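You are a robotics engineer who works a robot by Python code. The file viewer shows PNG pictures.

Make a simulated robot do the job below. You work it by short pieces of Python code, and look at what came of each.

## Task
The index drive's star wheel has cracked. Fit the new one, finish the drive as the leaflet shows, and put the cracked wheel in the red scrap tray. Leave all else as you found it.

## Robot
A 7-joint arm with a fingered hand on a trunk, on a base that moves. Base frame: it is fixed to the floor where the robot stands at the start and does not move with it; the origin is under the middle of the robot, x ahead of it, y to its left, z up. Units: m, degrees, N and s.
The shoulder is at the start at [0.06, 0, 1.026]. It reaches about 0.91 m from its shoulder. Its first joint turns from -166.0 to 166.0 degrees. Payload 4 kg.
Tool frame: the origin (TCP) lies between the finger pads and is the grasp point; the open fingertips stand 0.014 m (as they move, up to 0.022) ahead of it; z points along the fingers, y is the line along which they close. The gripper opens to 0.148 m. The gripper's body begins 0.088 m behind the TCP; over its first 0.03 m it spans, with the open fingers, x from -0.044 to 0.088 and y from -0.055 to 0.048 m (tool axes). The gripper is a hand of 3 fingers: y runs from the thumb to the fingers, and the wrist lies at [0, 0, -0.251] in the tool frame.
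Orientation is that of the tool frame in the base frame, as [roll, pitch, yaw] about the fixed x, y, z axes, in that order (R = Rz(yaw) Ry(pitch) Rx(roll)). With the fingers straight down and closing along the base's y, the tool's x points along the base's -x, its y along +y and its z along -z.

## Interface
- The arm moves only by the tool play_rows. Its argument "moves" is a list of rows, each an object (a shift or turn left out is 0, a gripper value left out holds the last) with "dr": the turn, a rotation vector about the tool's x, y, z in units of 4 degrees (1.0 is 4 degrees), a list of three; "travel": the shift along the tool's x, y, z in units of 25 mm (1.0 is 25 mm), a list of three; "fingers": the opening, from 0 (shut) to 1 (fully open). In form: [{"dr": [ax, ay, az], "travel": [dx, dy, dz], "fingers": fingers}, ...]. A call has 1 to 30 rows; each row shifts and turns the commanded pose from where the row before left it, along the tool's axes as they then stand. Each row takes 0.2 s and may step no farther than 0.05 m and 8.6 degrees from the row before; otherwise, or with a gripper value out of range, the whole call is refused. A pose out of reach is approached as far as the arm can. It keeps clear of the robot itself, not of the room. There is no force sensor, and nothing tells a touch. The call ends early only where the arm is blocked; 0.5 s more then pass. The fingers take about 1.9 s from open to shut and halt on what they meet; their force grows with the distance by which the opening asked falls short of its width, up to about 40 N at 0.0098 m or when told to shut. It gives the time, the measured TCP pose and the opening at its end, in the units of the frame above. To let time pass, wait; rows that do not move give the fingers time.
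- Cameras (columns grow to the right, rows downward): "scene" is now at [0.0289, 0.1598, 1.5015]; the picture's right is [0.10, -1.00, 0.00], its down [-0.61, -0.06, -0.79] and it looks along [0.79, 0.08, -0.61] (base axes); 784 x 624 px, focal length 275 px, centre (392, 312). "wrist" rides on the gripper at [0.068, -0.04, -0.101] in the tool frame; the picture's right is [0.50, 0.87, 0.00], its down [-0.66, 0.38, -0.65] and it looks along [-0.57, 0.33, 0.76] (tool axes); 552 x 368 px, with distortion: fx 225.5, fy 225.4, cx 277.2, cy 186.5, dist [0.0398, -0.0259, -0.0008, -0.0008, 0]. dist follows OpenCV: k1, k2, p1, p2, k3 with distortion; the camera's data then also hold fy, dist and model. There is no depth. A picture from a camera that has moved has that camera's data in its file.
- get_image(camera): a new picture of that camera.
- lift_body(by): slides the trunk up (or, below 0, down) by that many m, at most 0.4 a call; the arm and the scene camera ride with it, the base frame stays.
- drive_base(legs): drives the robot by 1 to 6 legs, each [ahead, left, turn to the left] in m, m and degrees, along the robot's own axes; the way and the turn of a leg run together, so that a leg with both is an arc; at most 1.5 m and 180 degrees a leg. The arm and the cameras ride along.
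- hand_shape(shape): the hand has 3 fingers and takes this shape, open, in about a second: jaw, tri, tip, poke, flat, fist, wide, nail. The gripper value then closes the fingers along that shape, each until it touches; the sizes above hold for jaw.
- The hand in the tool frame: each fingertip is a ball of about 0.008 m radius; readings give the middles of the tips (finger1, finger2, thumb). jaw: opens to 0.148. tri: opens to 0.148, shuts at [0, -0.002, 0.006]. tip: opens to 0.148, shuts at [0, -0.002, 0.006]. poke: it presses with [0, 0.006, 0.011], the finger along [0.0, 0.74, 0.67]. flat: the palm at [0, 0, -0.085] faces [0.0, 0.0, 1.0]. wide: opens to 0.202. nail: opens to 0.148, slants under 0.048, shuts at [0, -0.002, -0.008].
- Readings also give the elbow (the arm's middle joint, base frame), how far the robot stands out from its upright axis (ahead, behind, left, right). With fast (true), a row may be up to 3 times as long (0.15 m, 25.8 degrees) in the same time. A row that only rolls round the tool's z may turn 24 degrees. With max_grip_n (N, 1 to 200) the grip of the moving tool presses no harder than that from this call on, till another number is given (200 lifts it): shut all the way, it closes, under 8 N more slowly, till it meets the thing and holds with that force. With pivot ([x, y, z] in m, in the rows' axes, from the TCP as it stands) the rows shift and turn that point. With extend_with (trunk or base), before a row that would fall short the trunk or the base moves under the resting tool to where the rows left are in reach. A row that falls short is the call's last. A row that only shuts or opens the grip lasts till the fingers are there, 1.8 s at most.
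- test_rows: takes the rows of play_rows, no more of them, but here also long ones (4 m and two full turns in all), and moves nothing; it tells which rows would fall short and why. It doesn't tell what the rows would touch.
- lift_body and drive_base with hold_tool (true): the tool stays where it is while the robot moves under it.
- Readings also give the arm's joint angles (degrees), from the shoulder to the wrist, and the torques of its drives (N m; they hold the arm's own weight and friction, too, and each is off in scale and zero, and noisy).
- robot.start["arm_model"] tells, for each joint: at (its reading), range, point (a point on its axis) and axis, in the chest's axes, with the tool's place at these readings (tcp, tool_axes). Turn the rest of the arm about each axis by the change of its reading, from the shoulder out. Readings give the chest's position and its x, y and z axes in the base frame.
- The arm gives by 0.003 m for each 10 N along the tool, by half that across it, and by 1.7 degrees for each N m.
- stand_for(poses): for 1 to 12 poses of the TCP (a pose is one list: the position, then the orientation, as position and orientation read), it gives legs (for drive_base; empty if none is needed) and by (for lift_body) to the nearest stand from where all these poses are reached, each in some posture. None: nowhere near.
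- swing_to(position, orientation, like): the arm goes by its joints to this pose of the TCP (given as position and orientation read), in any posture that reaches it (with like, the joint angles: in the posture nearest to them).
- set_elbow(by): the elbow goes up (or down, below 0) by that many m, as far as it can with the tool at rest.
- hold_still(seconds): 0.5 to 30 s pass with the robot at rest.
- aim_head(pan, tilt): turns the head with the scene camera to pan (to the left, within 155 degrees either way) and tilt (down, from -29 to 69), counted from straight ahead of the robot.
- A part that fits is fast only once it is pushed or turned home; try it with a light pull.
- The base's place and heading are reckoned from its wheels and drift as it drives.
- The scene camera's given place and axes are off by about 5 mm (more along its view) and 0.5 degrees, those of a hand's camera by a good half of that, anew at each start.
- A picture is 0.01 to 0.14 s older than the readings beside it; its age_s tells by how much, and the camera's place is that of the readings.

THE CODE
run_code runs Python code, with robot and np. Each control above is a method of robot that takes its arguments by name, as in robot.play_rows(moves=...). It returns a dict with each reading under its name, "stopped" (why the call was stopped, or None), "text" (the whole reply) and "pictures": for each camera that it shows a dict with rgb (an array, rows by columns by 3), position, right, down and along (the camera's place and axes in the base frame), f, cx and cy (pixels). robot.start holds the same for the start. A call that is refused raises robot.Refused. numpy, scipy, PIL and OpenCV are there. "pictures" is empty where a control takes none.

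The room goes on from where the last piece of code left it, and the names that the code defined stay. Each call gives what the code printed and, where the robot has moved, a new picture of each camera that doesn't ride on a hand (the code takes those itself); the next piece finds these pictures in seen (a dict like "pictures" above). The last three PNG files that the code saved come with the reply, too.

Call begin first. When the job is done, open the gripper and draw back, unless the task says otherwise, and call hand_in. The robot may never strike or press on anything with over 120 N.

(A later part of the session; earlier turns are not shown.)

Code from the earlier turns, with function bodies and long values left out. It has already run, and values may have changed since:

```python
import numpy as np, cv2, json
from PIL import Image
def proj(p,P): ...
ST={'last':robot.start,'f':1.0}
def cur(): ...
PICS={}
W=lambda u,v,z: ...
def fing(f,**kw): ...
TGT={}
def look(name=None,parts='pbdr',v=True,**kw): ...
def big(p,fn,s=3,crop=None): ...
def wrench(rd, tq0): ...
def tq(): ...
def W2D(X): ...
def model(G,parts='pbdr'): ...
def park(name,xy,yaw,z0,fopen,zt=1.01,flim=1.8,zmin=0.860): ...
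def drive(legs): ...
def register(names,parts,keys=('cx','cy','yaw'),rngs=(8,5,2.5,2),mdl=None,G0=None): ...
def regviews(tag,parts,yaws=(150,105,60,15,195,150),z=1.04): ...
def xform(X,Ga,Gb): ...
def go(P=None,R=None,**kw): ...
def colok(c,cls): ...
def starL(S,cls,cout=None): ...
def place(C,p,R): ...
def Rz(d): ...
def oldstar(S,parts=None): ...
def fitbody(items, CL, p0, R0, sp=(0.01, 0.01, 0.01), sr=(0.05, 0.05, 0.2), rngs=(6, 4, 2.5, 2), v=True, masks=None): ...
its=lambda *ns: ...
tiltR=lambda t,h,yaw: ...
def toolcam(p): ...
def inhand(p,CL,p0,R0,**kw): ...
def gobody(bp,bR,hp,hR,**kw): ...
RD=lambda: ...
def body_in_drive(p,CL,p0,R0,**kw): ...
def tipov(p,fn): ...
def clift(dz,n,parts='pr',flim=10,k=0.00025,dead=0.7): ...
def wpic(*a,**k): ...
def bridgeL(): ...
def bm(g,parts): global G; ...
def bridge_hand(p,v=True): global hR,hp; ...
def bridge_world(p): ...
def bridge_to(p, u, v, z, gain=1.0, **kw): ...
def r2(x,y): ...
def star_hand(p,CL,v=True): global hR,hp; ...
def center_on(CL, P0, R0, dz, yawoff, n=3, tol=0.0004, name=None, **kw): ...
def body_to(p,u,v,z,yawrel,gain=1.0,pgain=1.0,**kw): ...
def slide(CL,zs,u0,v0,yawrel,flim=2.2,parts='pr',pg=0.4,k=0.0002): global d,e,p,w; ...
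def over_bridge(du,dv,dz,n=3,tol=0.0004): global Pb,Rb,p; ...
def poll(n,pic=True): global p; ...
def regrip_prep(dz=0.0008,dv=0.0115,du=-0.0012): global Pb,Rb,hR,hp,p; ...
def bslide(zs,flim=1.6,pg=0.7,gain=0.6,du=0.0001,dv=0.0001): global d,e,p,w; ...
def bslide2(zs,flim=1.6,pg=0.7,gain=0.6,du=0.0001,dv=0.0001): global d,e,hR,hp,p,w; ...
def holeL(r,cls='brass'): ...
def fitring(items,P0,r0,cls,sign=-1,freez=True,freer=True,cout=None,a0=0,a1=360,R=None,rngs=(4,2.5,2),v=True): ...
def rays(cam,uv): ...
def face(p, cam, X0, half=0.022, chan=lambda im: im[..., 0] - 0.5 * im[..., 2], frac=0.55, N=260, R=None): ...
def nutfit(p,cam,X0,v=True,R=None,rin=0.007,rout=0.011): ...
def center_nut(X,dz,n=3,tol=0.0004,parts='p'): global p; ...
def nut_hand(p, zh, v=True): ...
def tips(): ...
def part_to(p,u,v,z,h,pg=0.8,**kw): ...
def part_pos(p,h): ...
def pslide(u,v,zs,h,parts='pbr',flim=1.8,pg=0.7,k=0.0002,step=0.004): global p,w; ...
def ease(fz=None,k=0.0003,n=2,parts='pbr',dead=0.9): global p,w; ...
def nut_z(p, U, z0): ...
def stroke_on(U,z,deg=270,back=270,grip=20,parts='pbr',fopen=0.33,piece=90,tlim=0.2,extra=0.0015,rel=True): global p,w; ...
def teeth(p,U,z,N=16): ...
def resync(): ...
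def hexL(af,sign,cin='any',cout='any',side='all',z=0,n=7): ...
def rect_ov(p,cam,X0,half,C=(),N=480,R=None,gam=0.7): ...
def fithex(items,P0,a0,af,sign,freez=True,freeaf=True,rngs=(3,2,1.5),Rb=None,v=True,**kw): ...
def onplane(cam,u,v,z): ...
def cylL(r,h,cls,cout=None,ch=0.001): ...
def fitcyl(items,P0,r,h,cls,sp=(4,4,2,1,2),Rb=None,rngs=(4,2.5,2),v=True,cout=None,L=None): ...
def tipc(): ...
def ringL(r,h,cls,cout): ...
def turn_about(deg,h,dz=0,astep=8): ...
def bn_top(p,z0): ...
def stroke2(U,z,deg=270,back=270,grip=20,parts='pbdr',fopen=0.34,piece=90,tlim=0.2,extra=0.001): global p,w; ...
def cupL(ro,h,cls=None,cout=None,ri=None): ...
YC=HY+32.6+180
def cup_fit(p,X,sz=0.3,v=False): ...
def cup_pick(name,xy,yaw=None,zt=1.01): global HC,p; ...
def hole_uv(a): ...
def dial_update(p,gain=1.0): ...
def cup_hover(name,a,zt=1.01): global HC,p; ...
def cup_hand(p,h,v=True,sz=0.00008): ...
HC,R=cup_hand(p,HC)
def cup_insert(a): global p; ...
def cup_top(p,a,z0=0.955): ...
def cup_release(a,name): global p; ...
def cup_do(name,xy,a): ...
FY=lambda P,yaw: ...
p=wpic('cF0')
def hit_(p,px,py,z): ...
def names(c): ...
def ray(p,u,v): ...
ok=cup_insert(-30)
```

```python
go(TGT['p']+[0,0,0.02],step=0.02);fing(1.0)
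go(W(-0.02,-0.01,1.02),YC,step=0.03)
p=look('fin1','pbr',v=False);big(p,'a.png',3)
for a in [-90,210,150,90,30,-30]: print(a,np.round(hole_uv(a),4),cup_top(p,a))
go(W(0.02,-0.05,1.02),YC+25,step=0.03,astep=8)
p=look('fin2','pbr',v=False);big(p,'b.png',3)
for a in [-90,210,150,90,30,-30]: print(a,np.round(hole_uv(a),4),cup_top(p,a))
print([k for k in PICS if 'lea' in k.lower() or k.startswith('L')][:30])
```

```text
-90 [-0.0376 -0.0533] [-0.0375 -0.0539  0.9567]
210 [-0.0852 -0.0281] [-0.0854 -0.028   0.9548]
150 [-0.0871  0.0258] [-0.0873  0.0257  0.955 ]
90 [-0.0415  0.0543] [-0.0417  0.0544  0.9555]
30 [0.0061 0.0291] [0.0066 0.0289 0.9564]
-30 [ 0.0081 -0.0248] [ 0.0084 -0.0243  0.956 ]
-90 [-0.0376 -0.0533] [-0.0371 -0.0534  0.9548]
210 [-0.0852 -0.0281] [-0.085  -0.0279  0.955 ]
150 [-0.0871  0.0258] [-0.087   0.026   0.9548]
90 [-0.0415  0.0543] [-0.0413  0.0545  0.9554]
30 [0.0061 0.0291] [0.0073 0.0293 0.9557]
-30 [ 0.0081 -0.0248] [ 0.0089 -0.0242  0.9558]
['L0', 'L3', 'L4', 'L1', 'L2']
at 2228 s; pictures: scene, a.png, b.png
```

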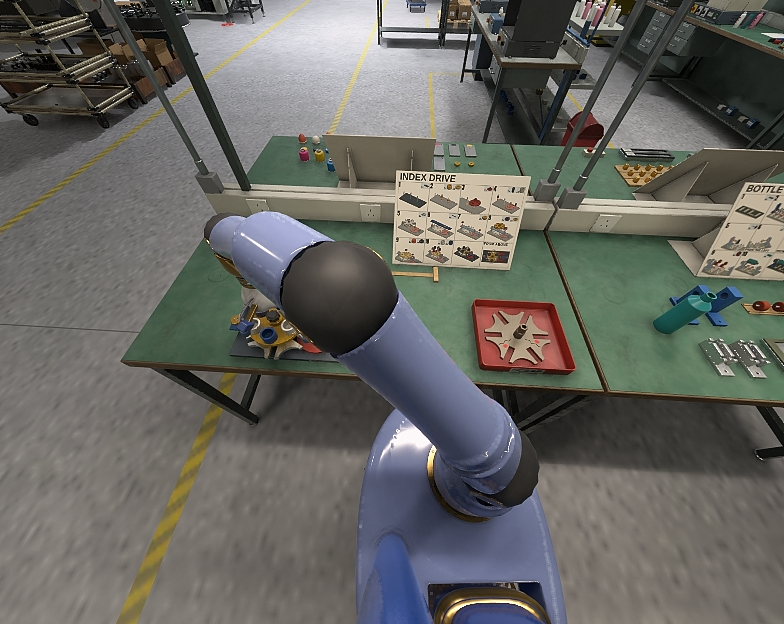

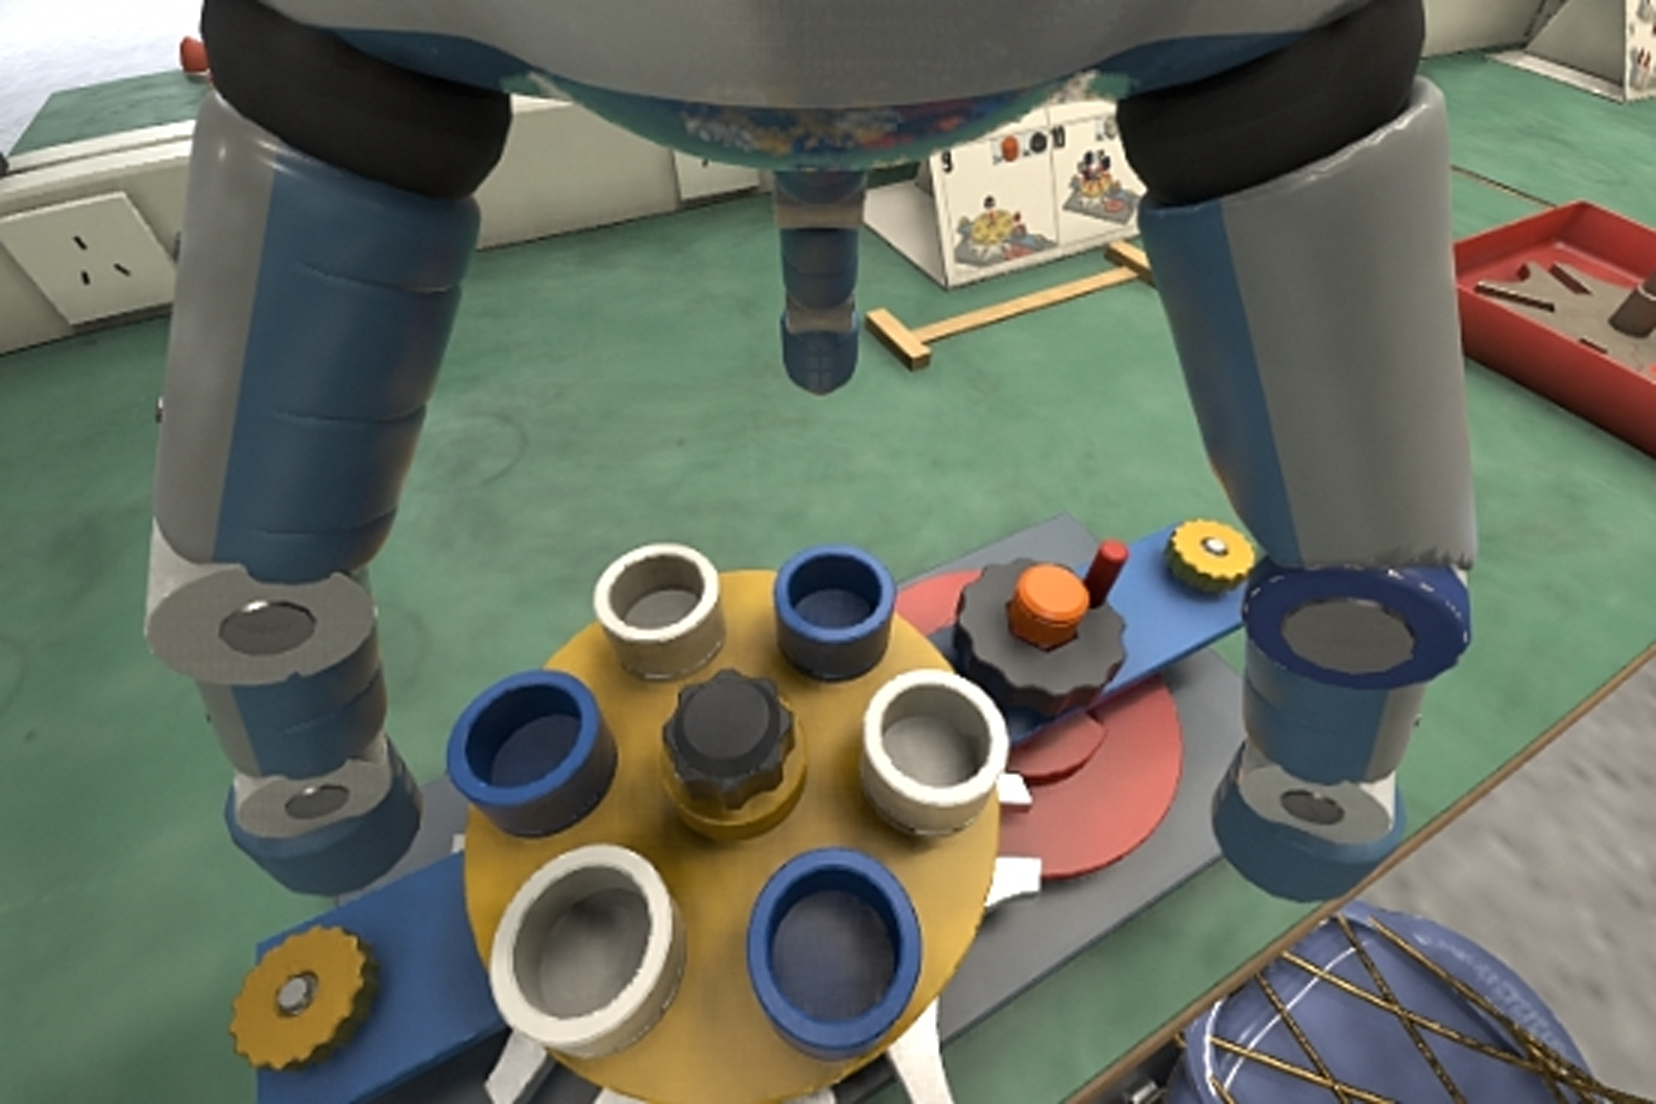

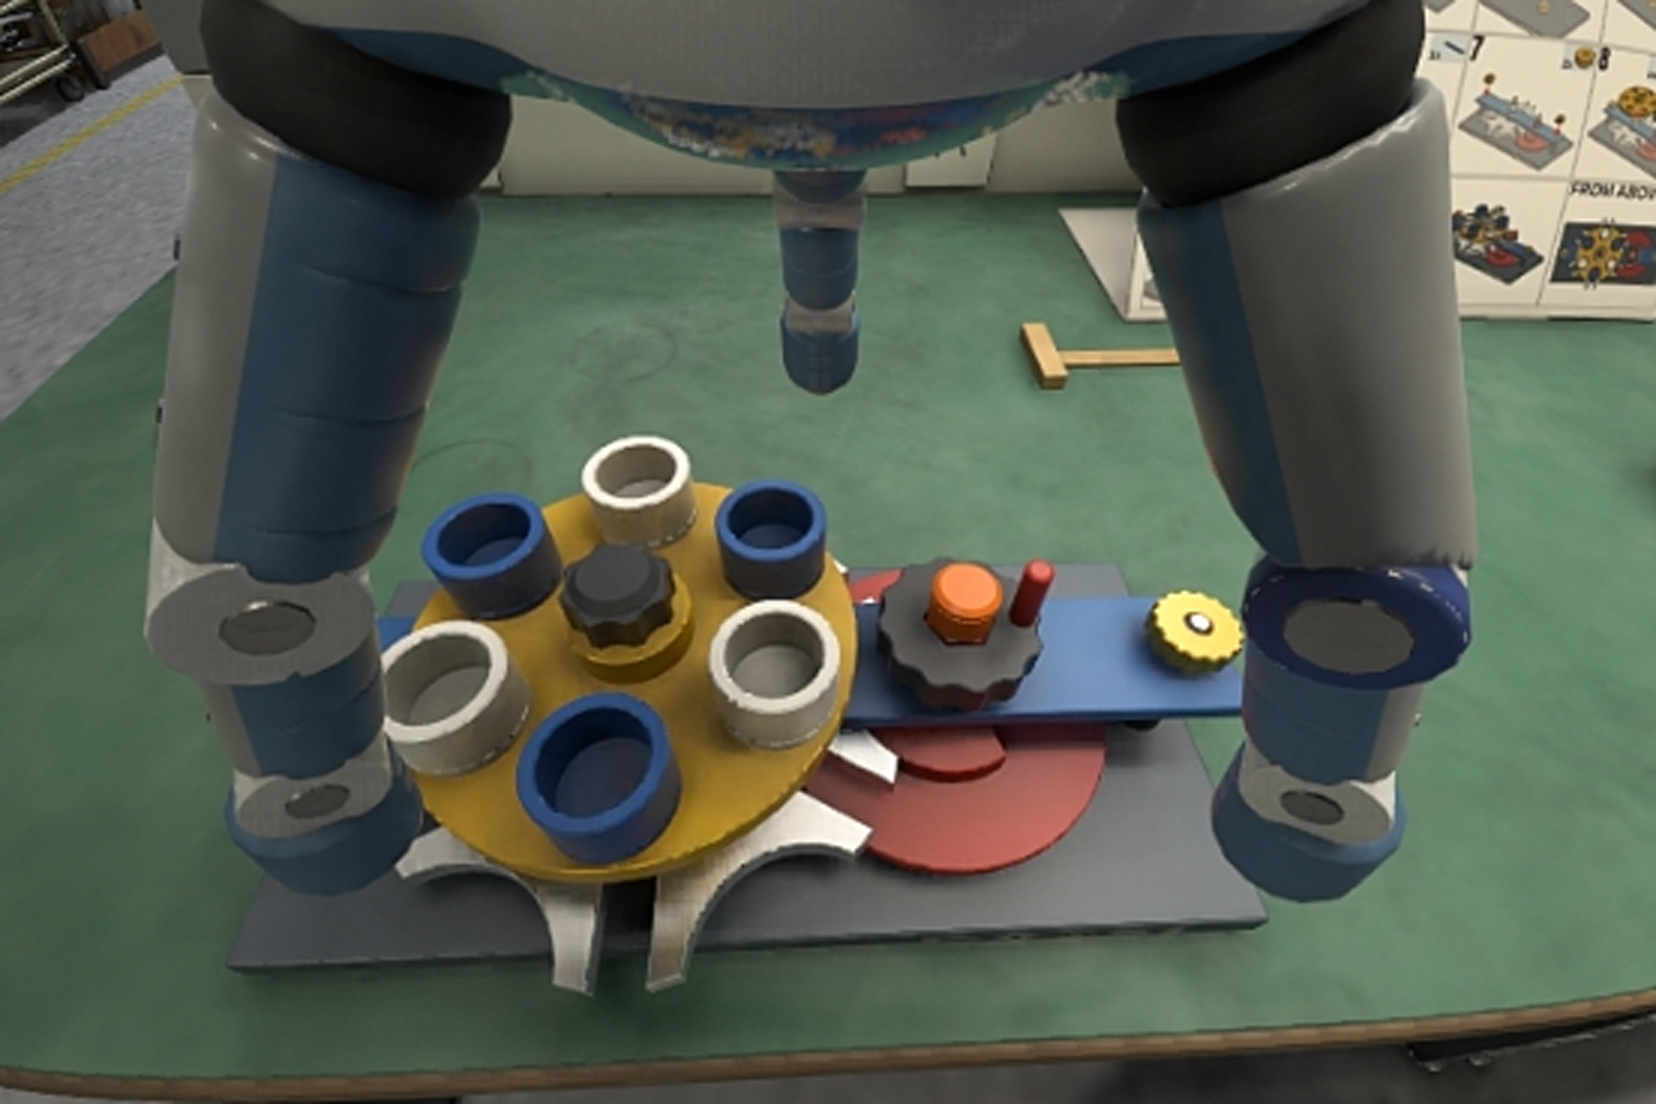

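```python
ims=[np.ascontiguousarray(PICS[k]['rgb'][::-1,::-1]) for k in ['L0','L1','L2','L3','L4']]
ims=[cv2.resize(i,None,fx=1.7,fy=1.7,interpolation=cv2.INTER_CUBIC) for i in ims]
Image.fromarray(np.vstack([np.hstack(ims[1:3]),np.hstack(ims[3:5])])).save('a.png')
big(PICS['cF0'],'b.png',6,crop=(320,80,552,220))
Image.fromarray(cv2.resize(robot.start['pictures']['scene']['rgb'],None,fx=2,fy=2,interpolation=cv2.INTER_CUBIC)).save('c.png')
```

```text
at 2228 s; pictures: a.png, b.png, c.png
```

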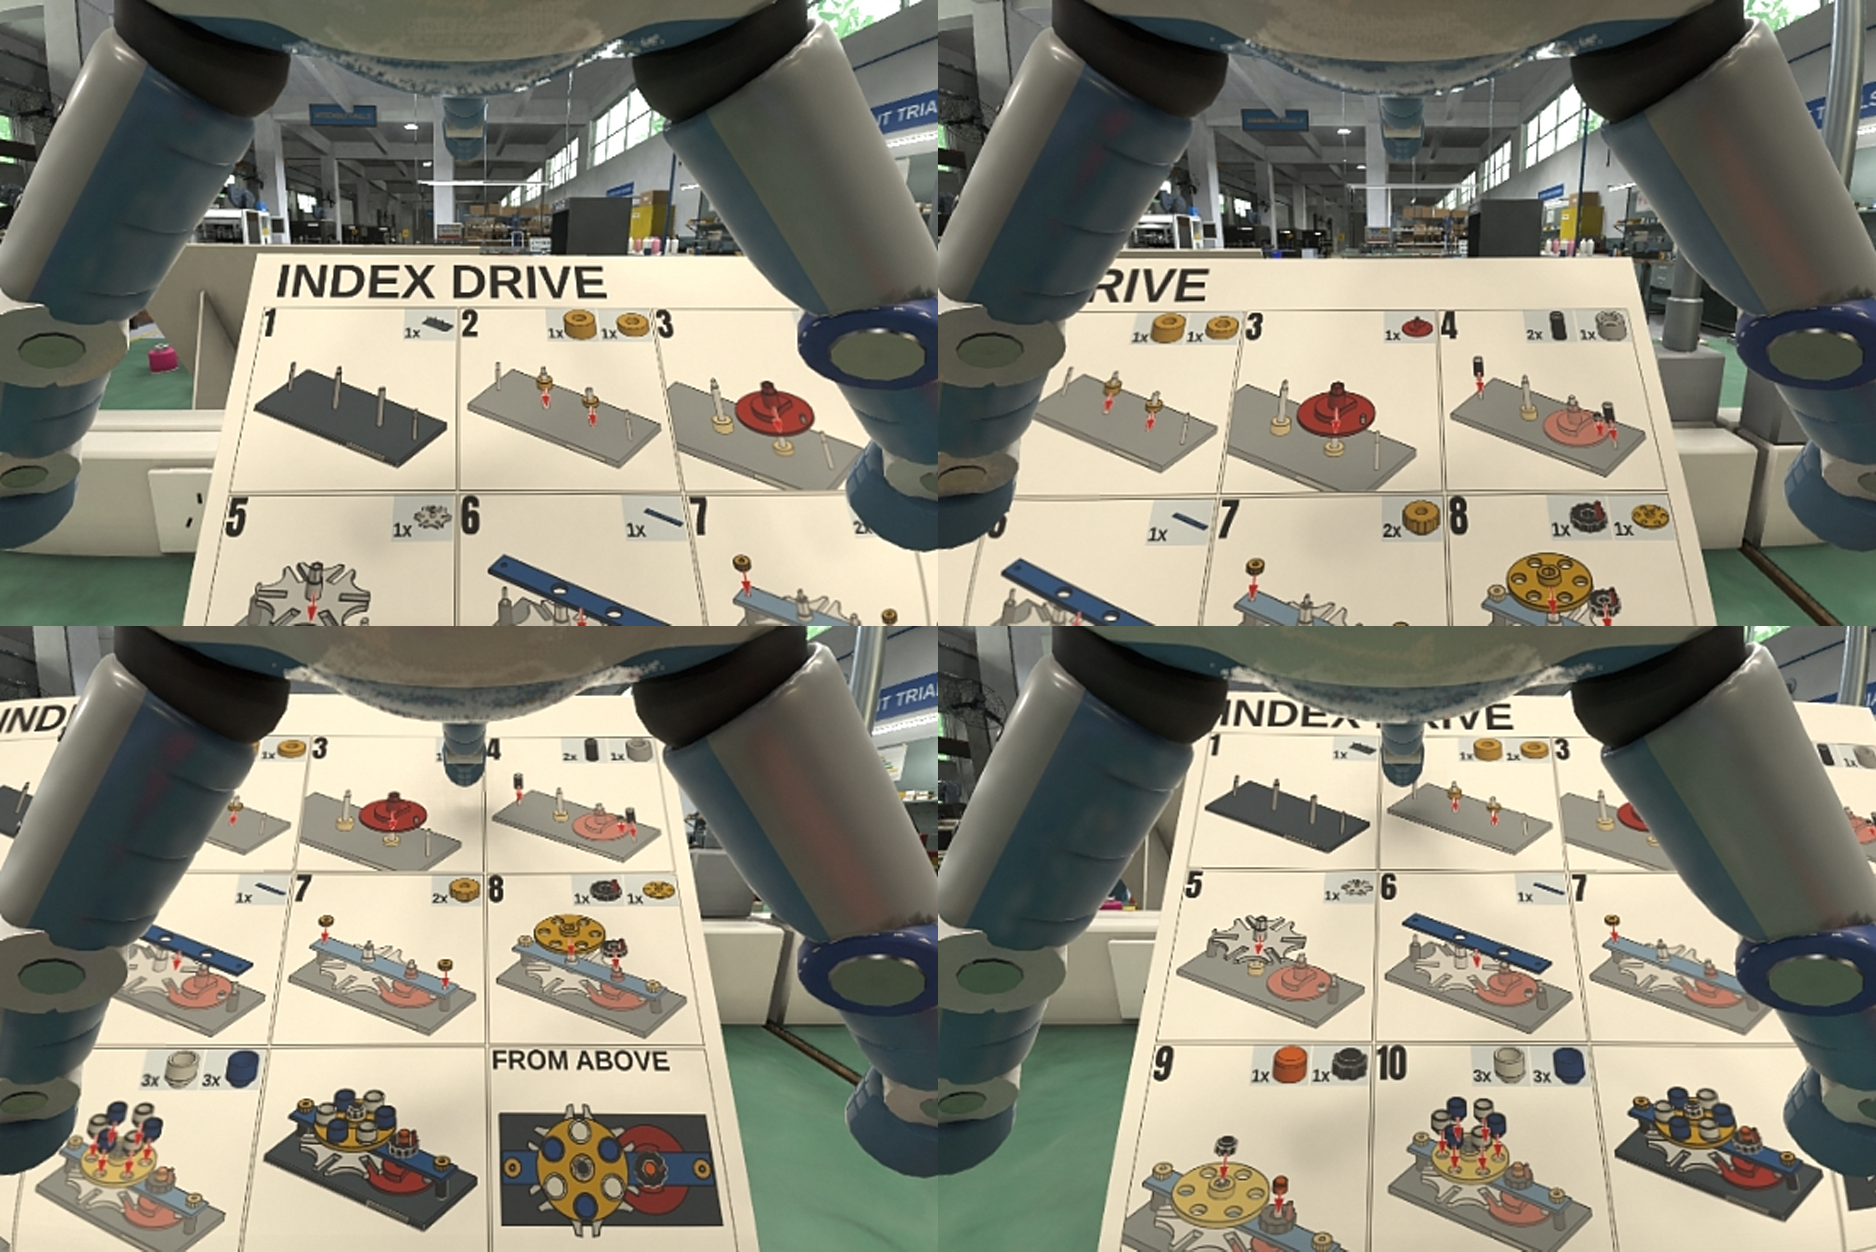

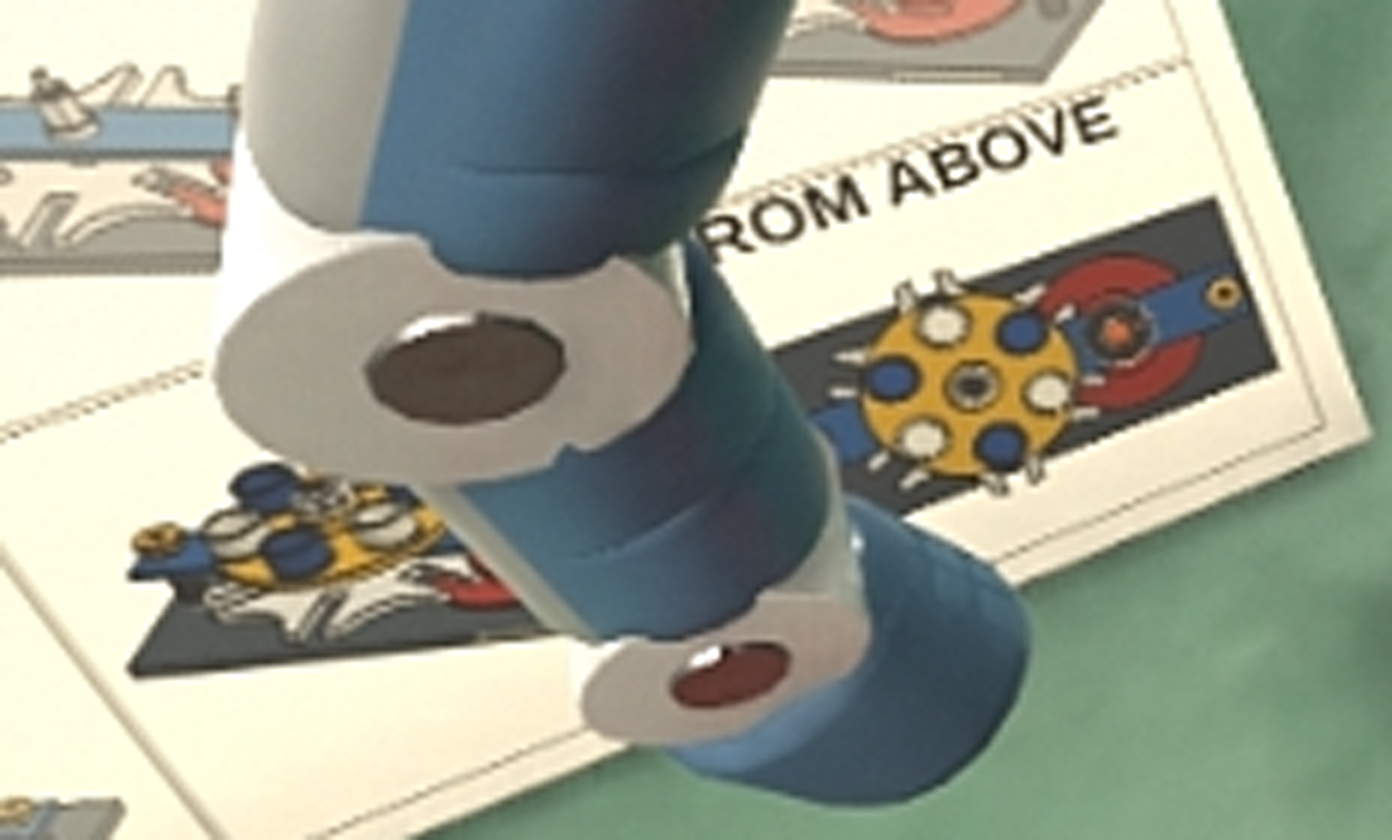

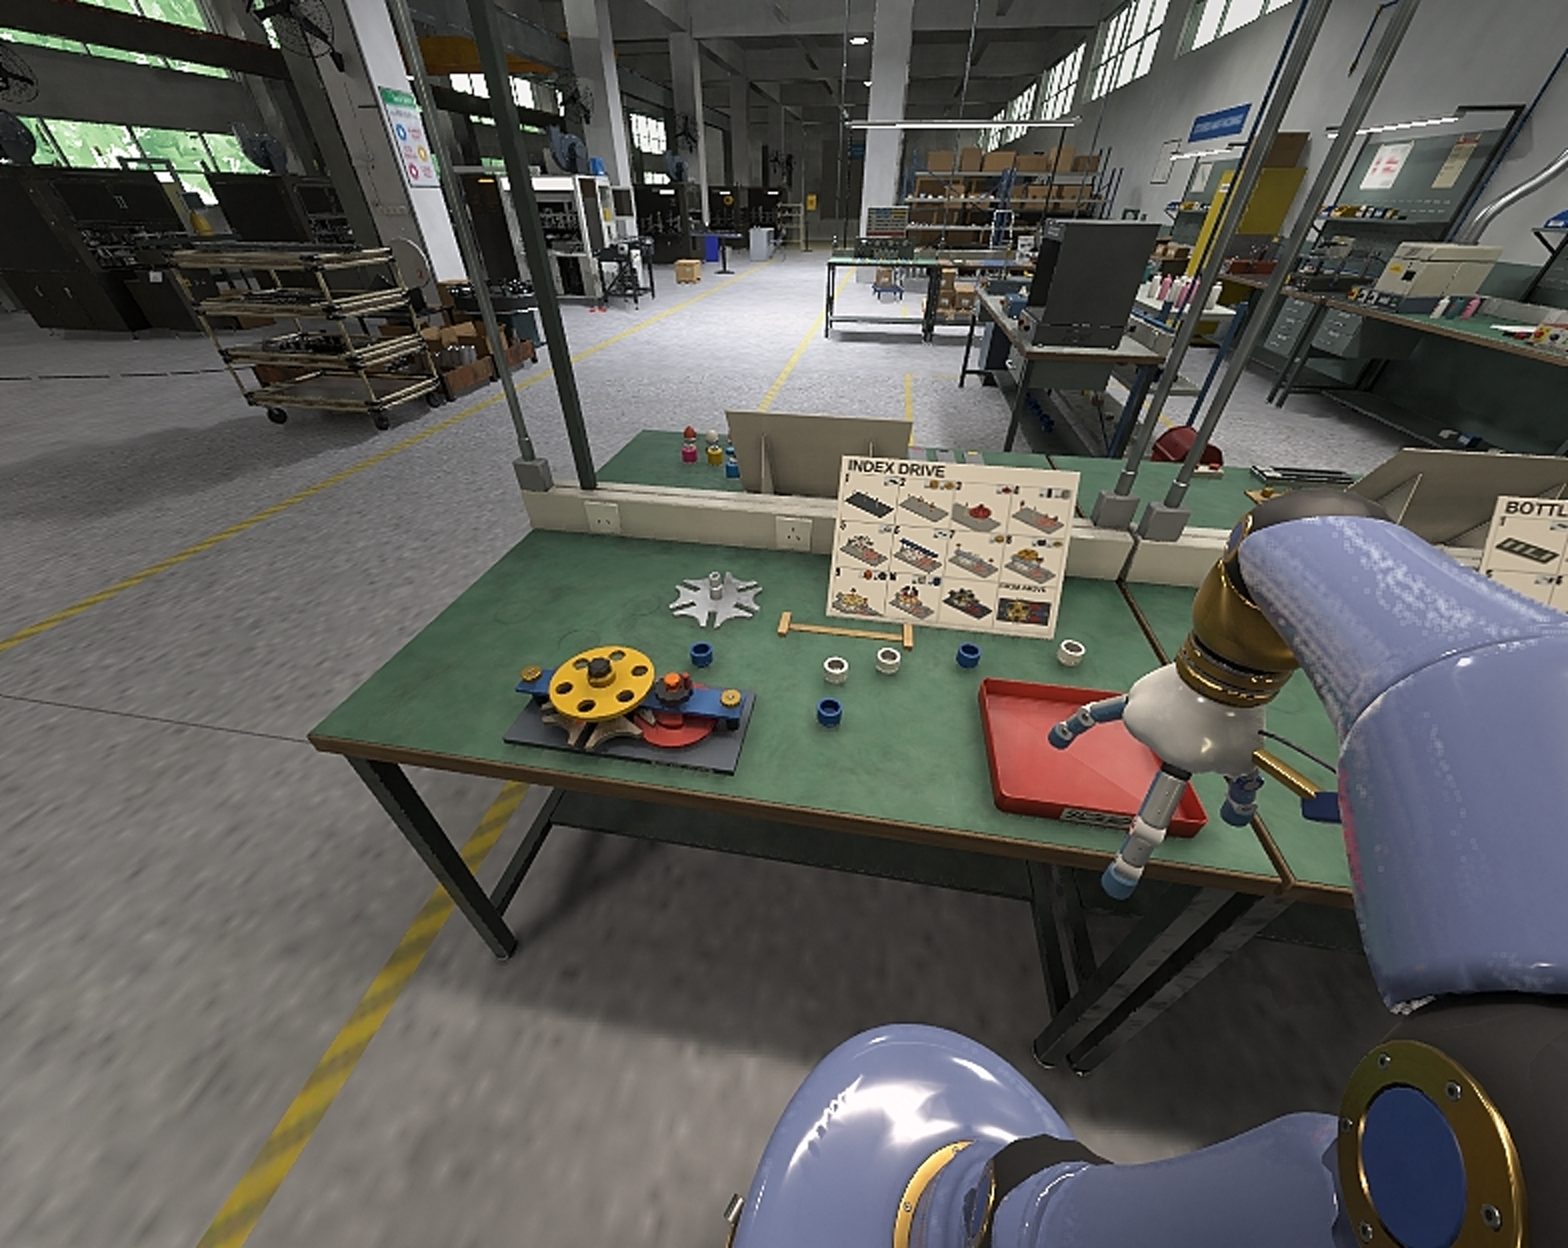

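```python
go(W(0.02,-0.05,1.10),YC,step=0.03,astep=8)
go(np.array([0.55,-0.20,1.10]),YC,step=0.04,astep=8)
p=wpic('fin3');big(p,'a.png',2)
go(np.array([0.48,-0.45,1.14]),YC-20,step=0.04,astep=8)
robot.hold_still(seconds=2)
s=robot.get_image(camera='scene')['pictures']['scene'];s0=robot.start['pictures']['scene']
def top(pp,z=0.862):
    ys=np.arange(0.72,-0.48,-0.001);xs=np.arange(1.0,0.44,-0.001)
    X,Y=np.meshgrid(xs,ys,indexing='ij');P=np.stack([X.ravel(),Y.ravel(),np.full(X.size,z)],1)
    q={k:v for k,v in pp.items() if not (k=='dist' and v is None)}
    uv=proj(q,P).astype(np.float32).reshape(X.shape+(2,))
    return cv2.remap(np.ascontiguousarray(pp['rgb']),uv[...,0],uv[...,1],cv2.INTER_CUBIC)
Image.fromarray(np.vstack([top(s0),top(s)])).save('b.png')
print(cur()[0],ST['last']['grip_width'])
```

```text
[ 0.4784 -0.4507  1.1427] 0.1474
at 2237 s; pictures: scene, a.png, b.png
```

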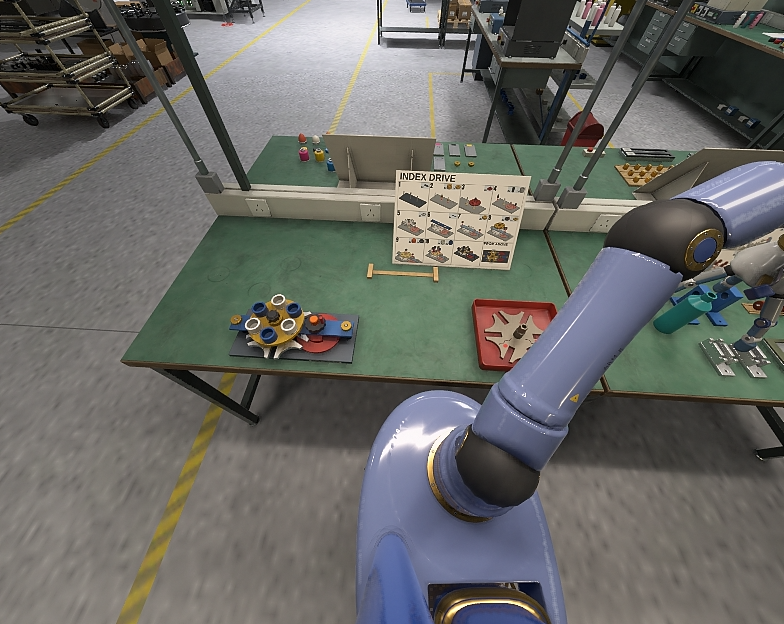

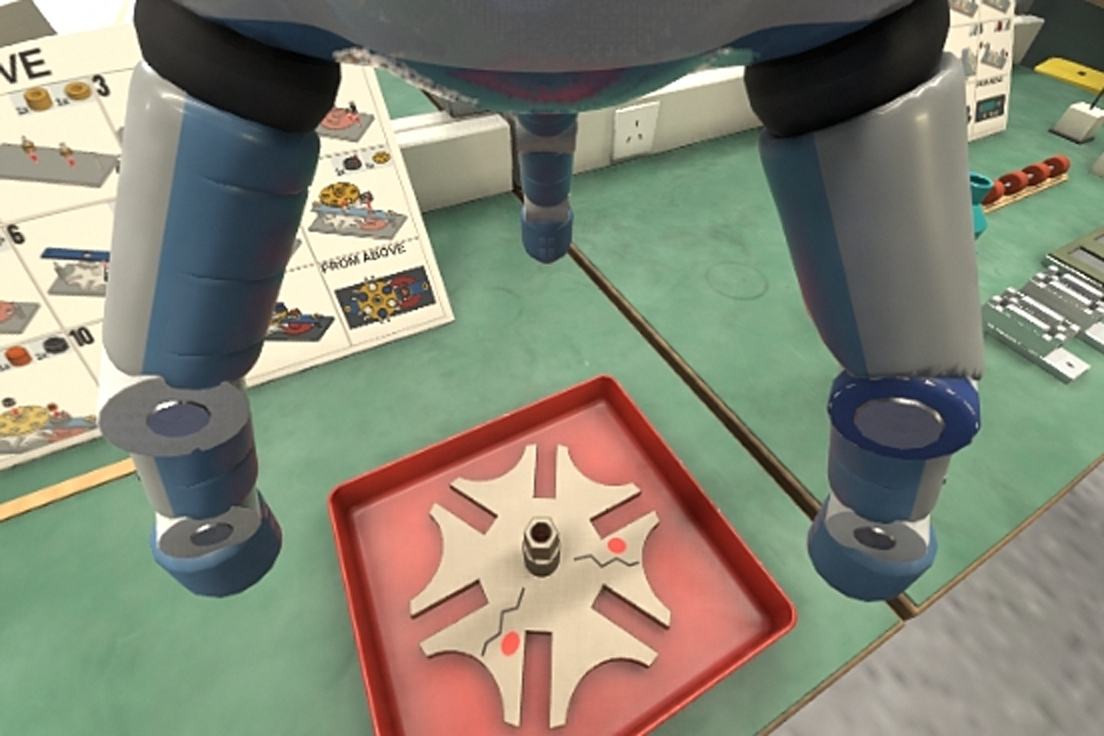

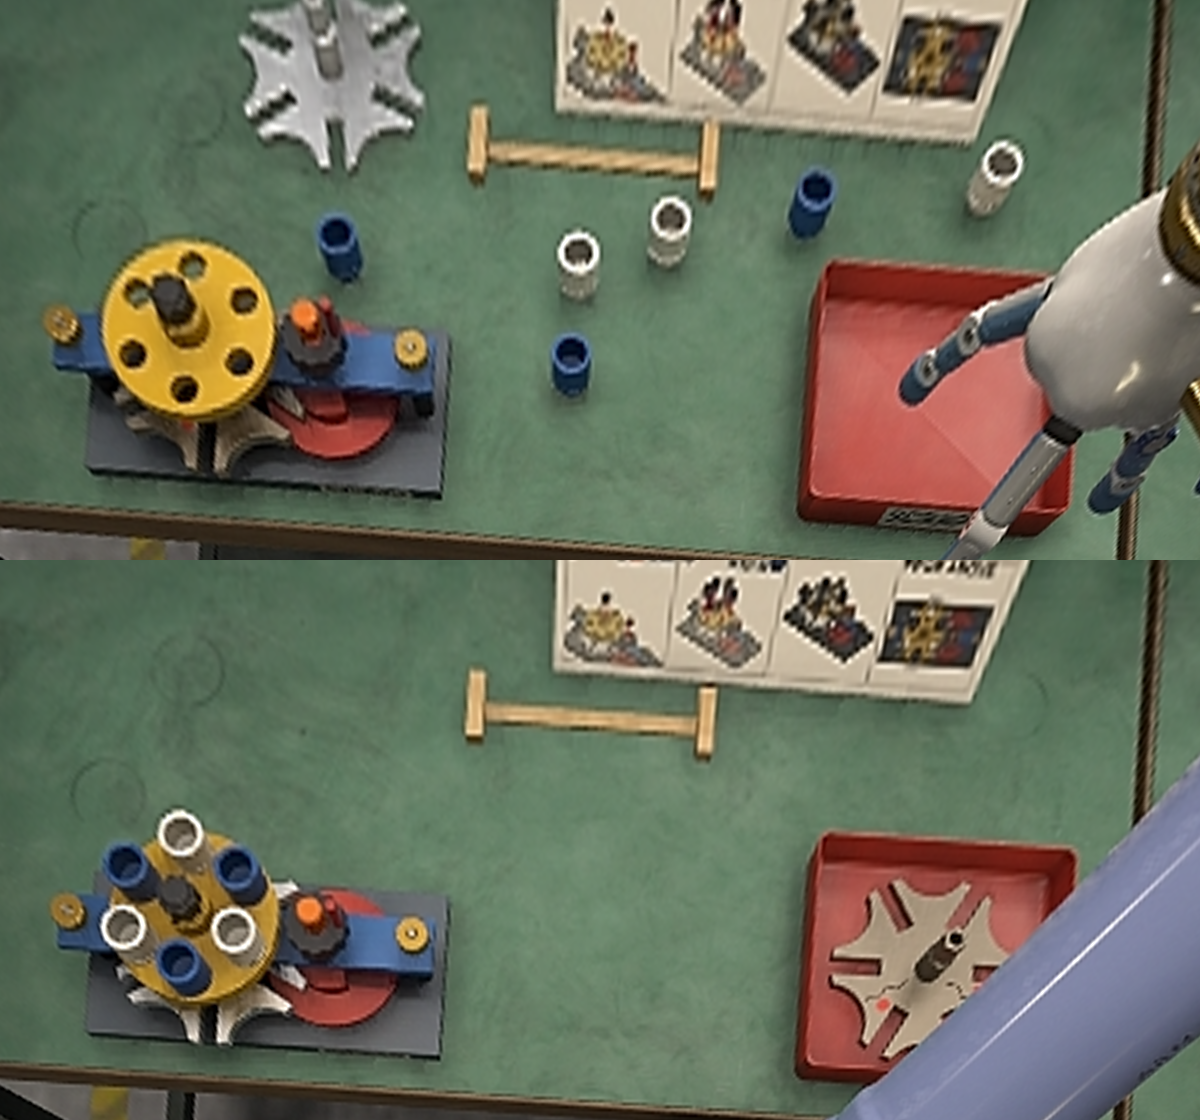

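Request:
hand_in()

```text
Handed in.
```

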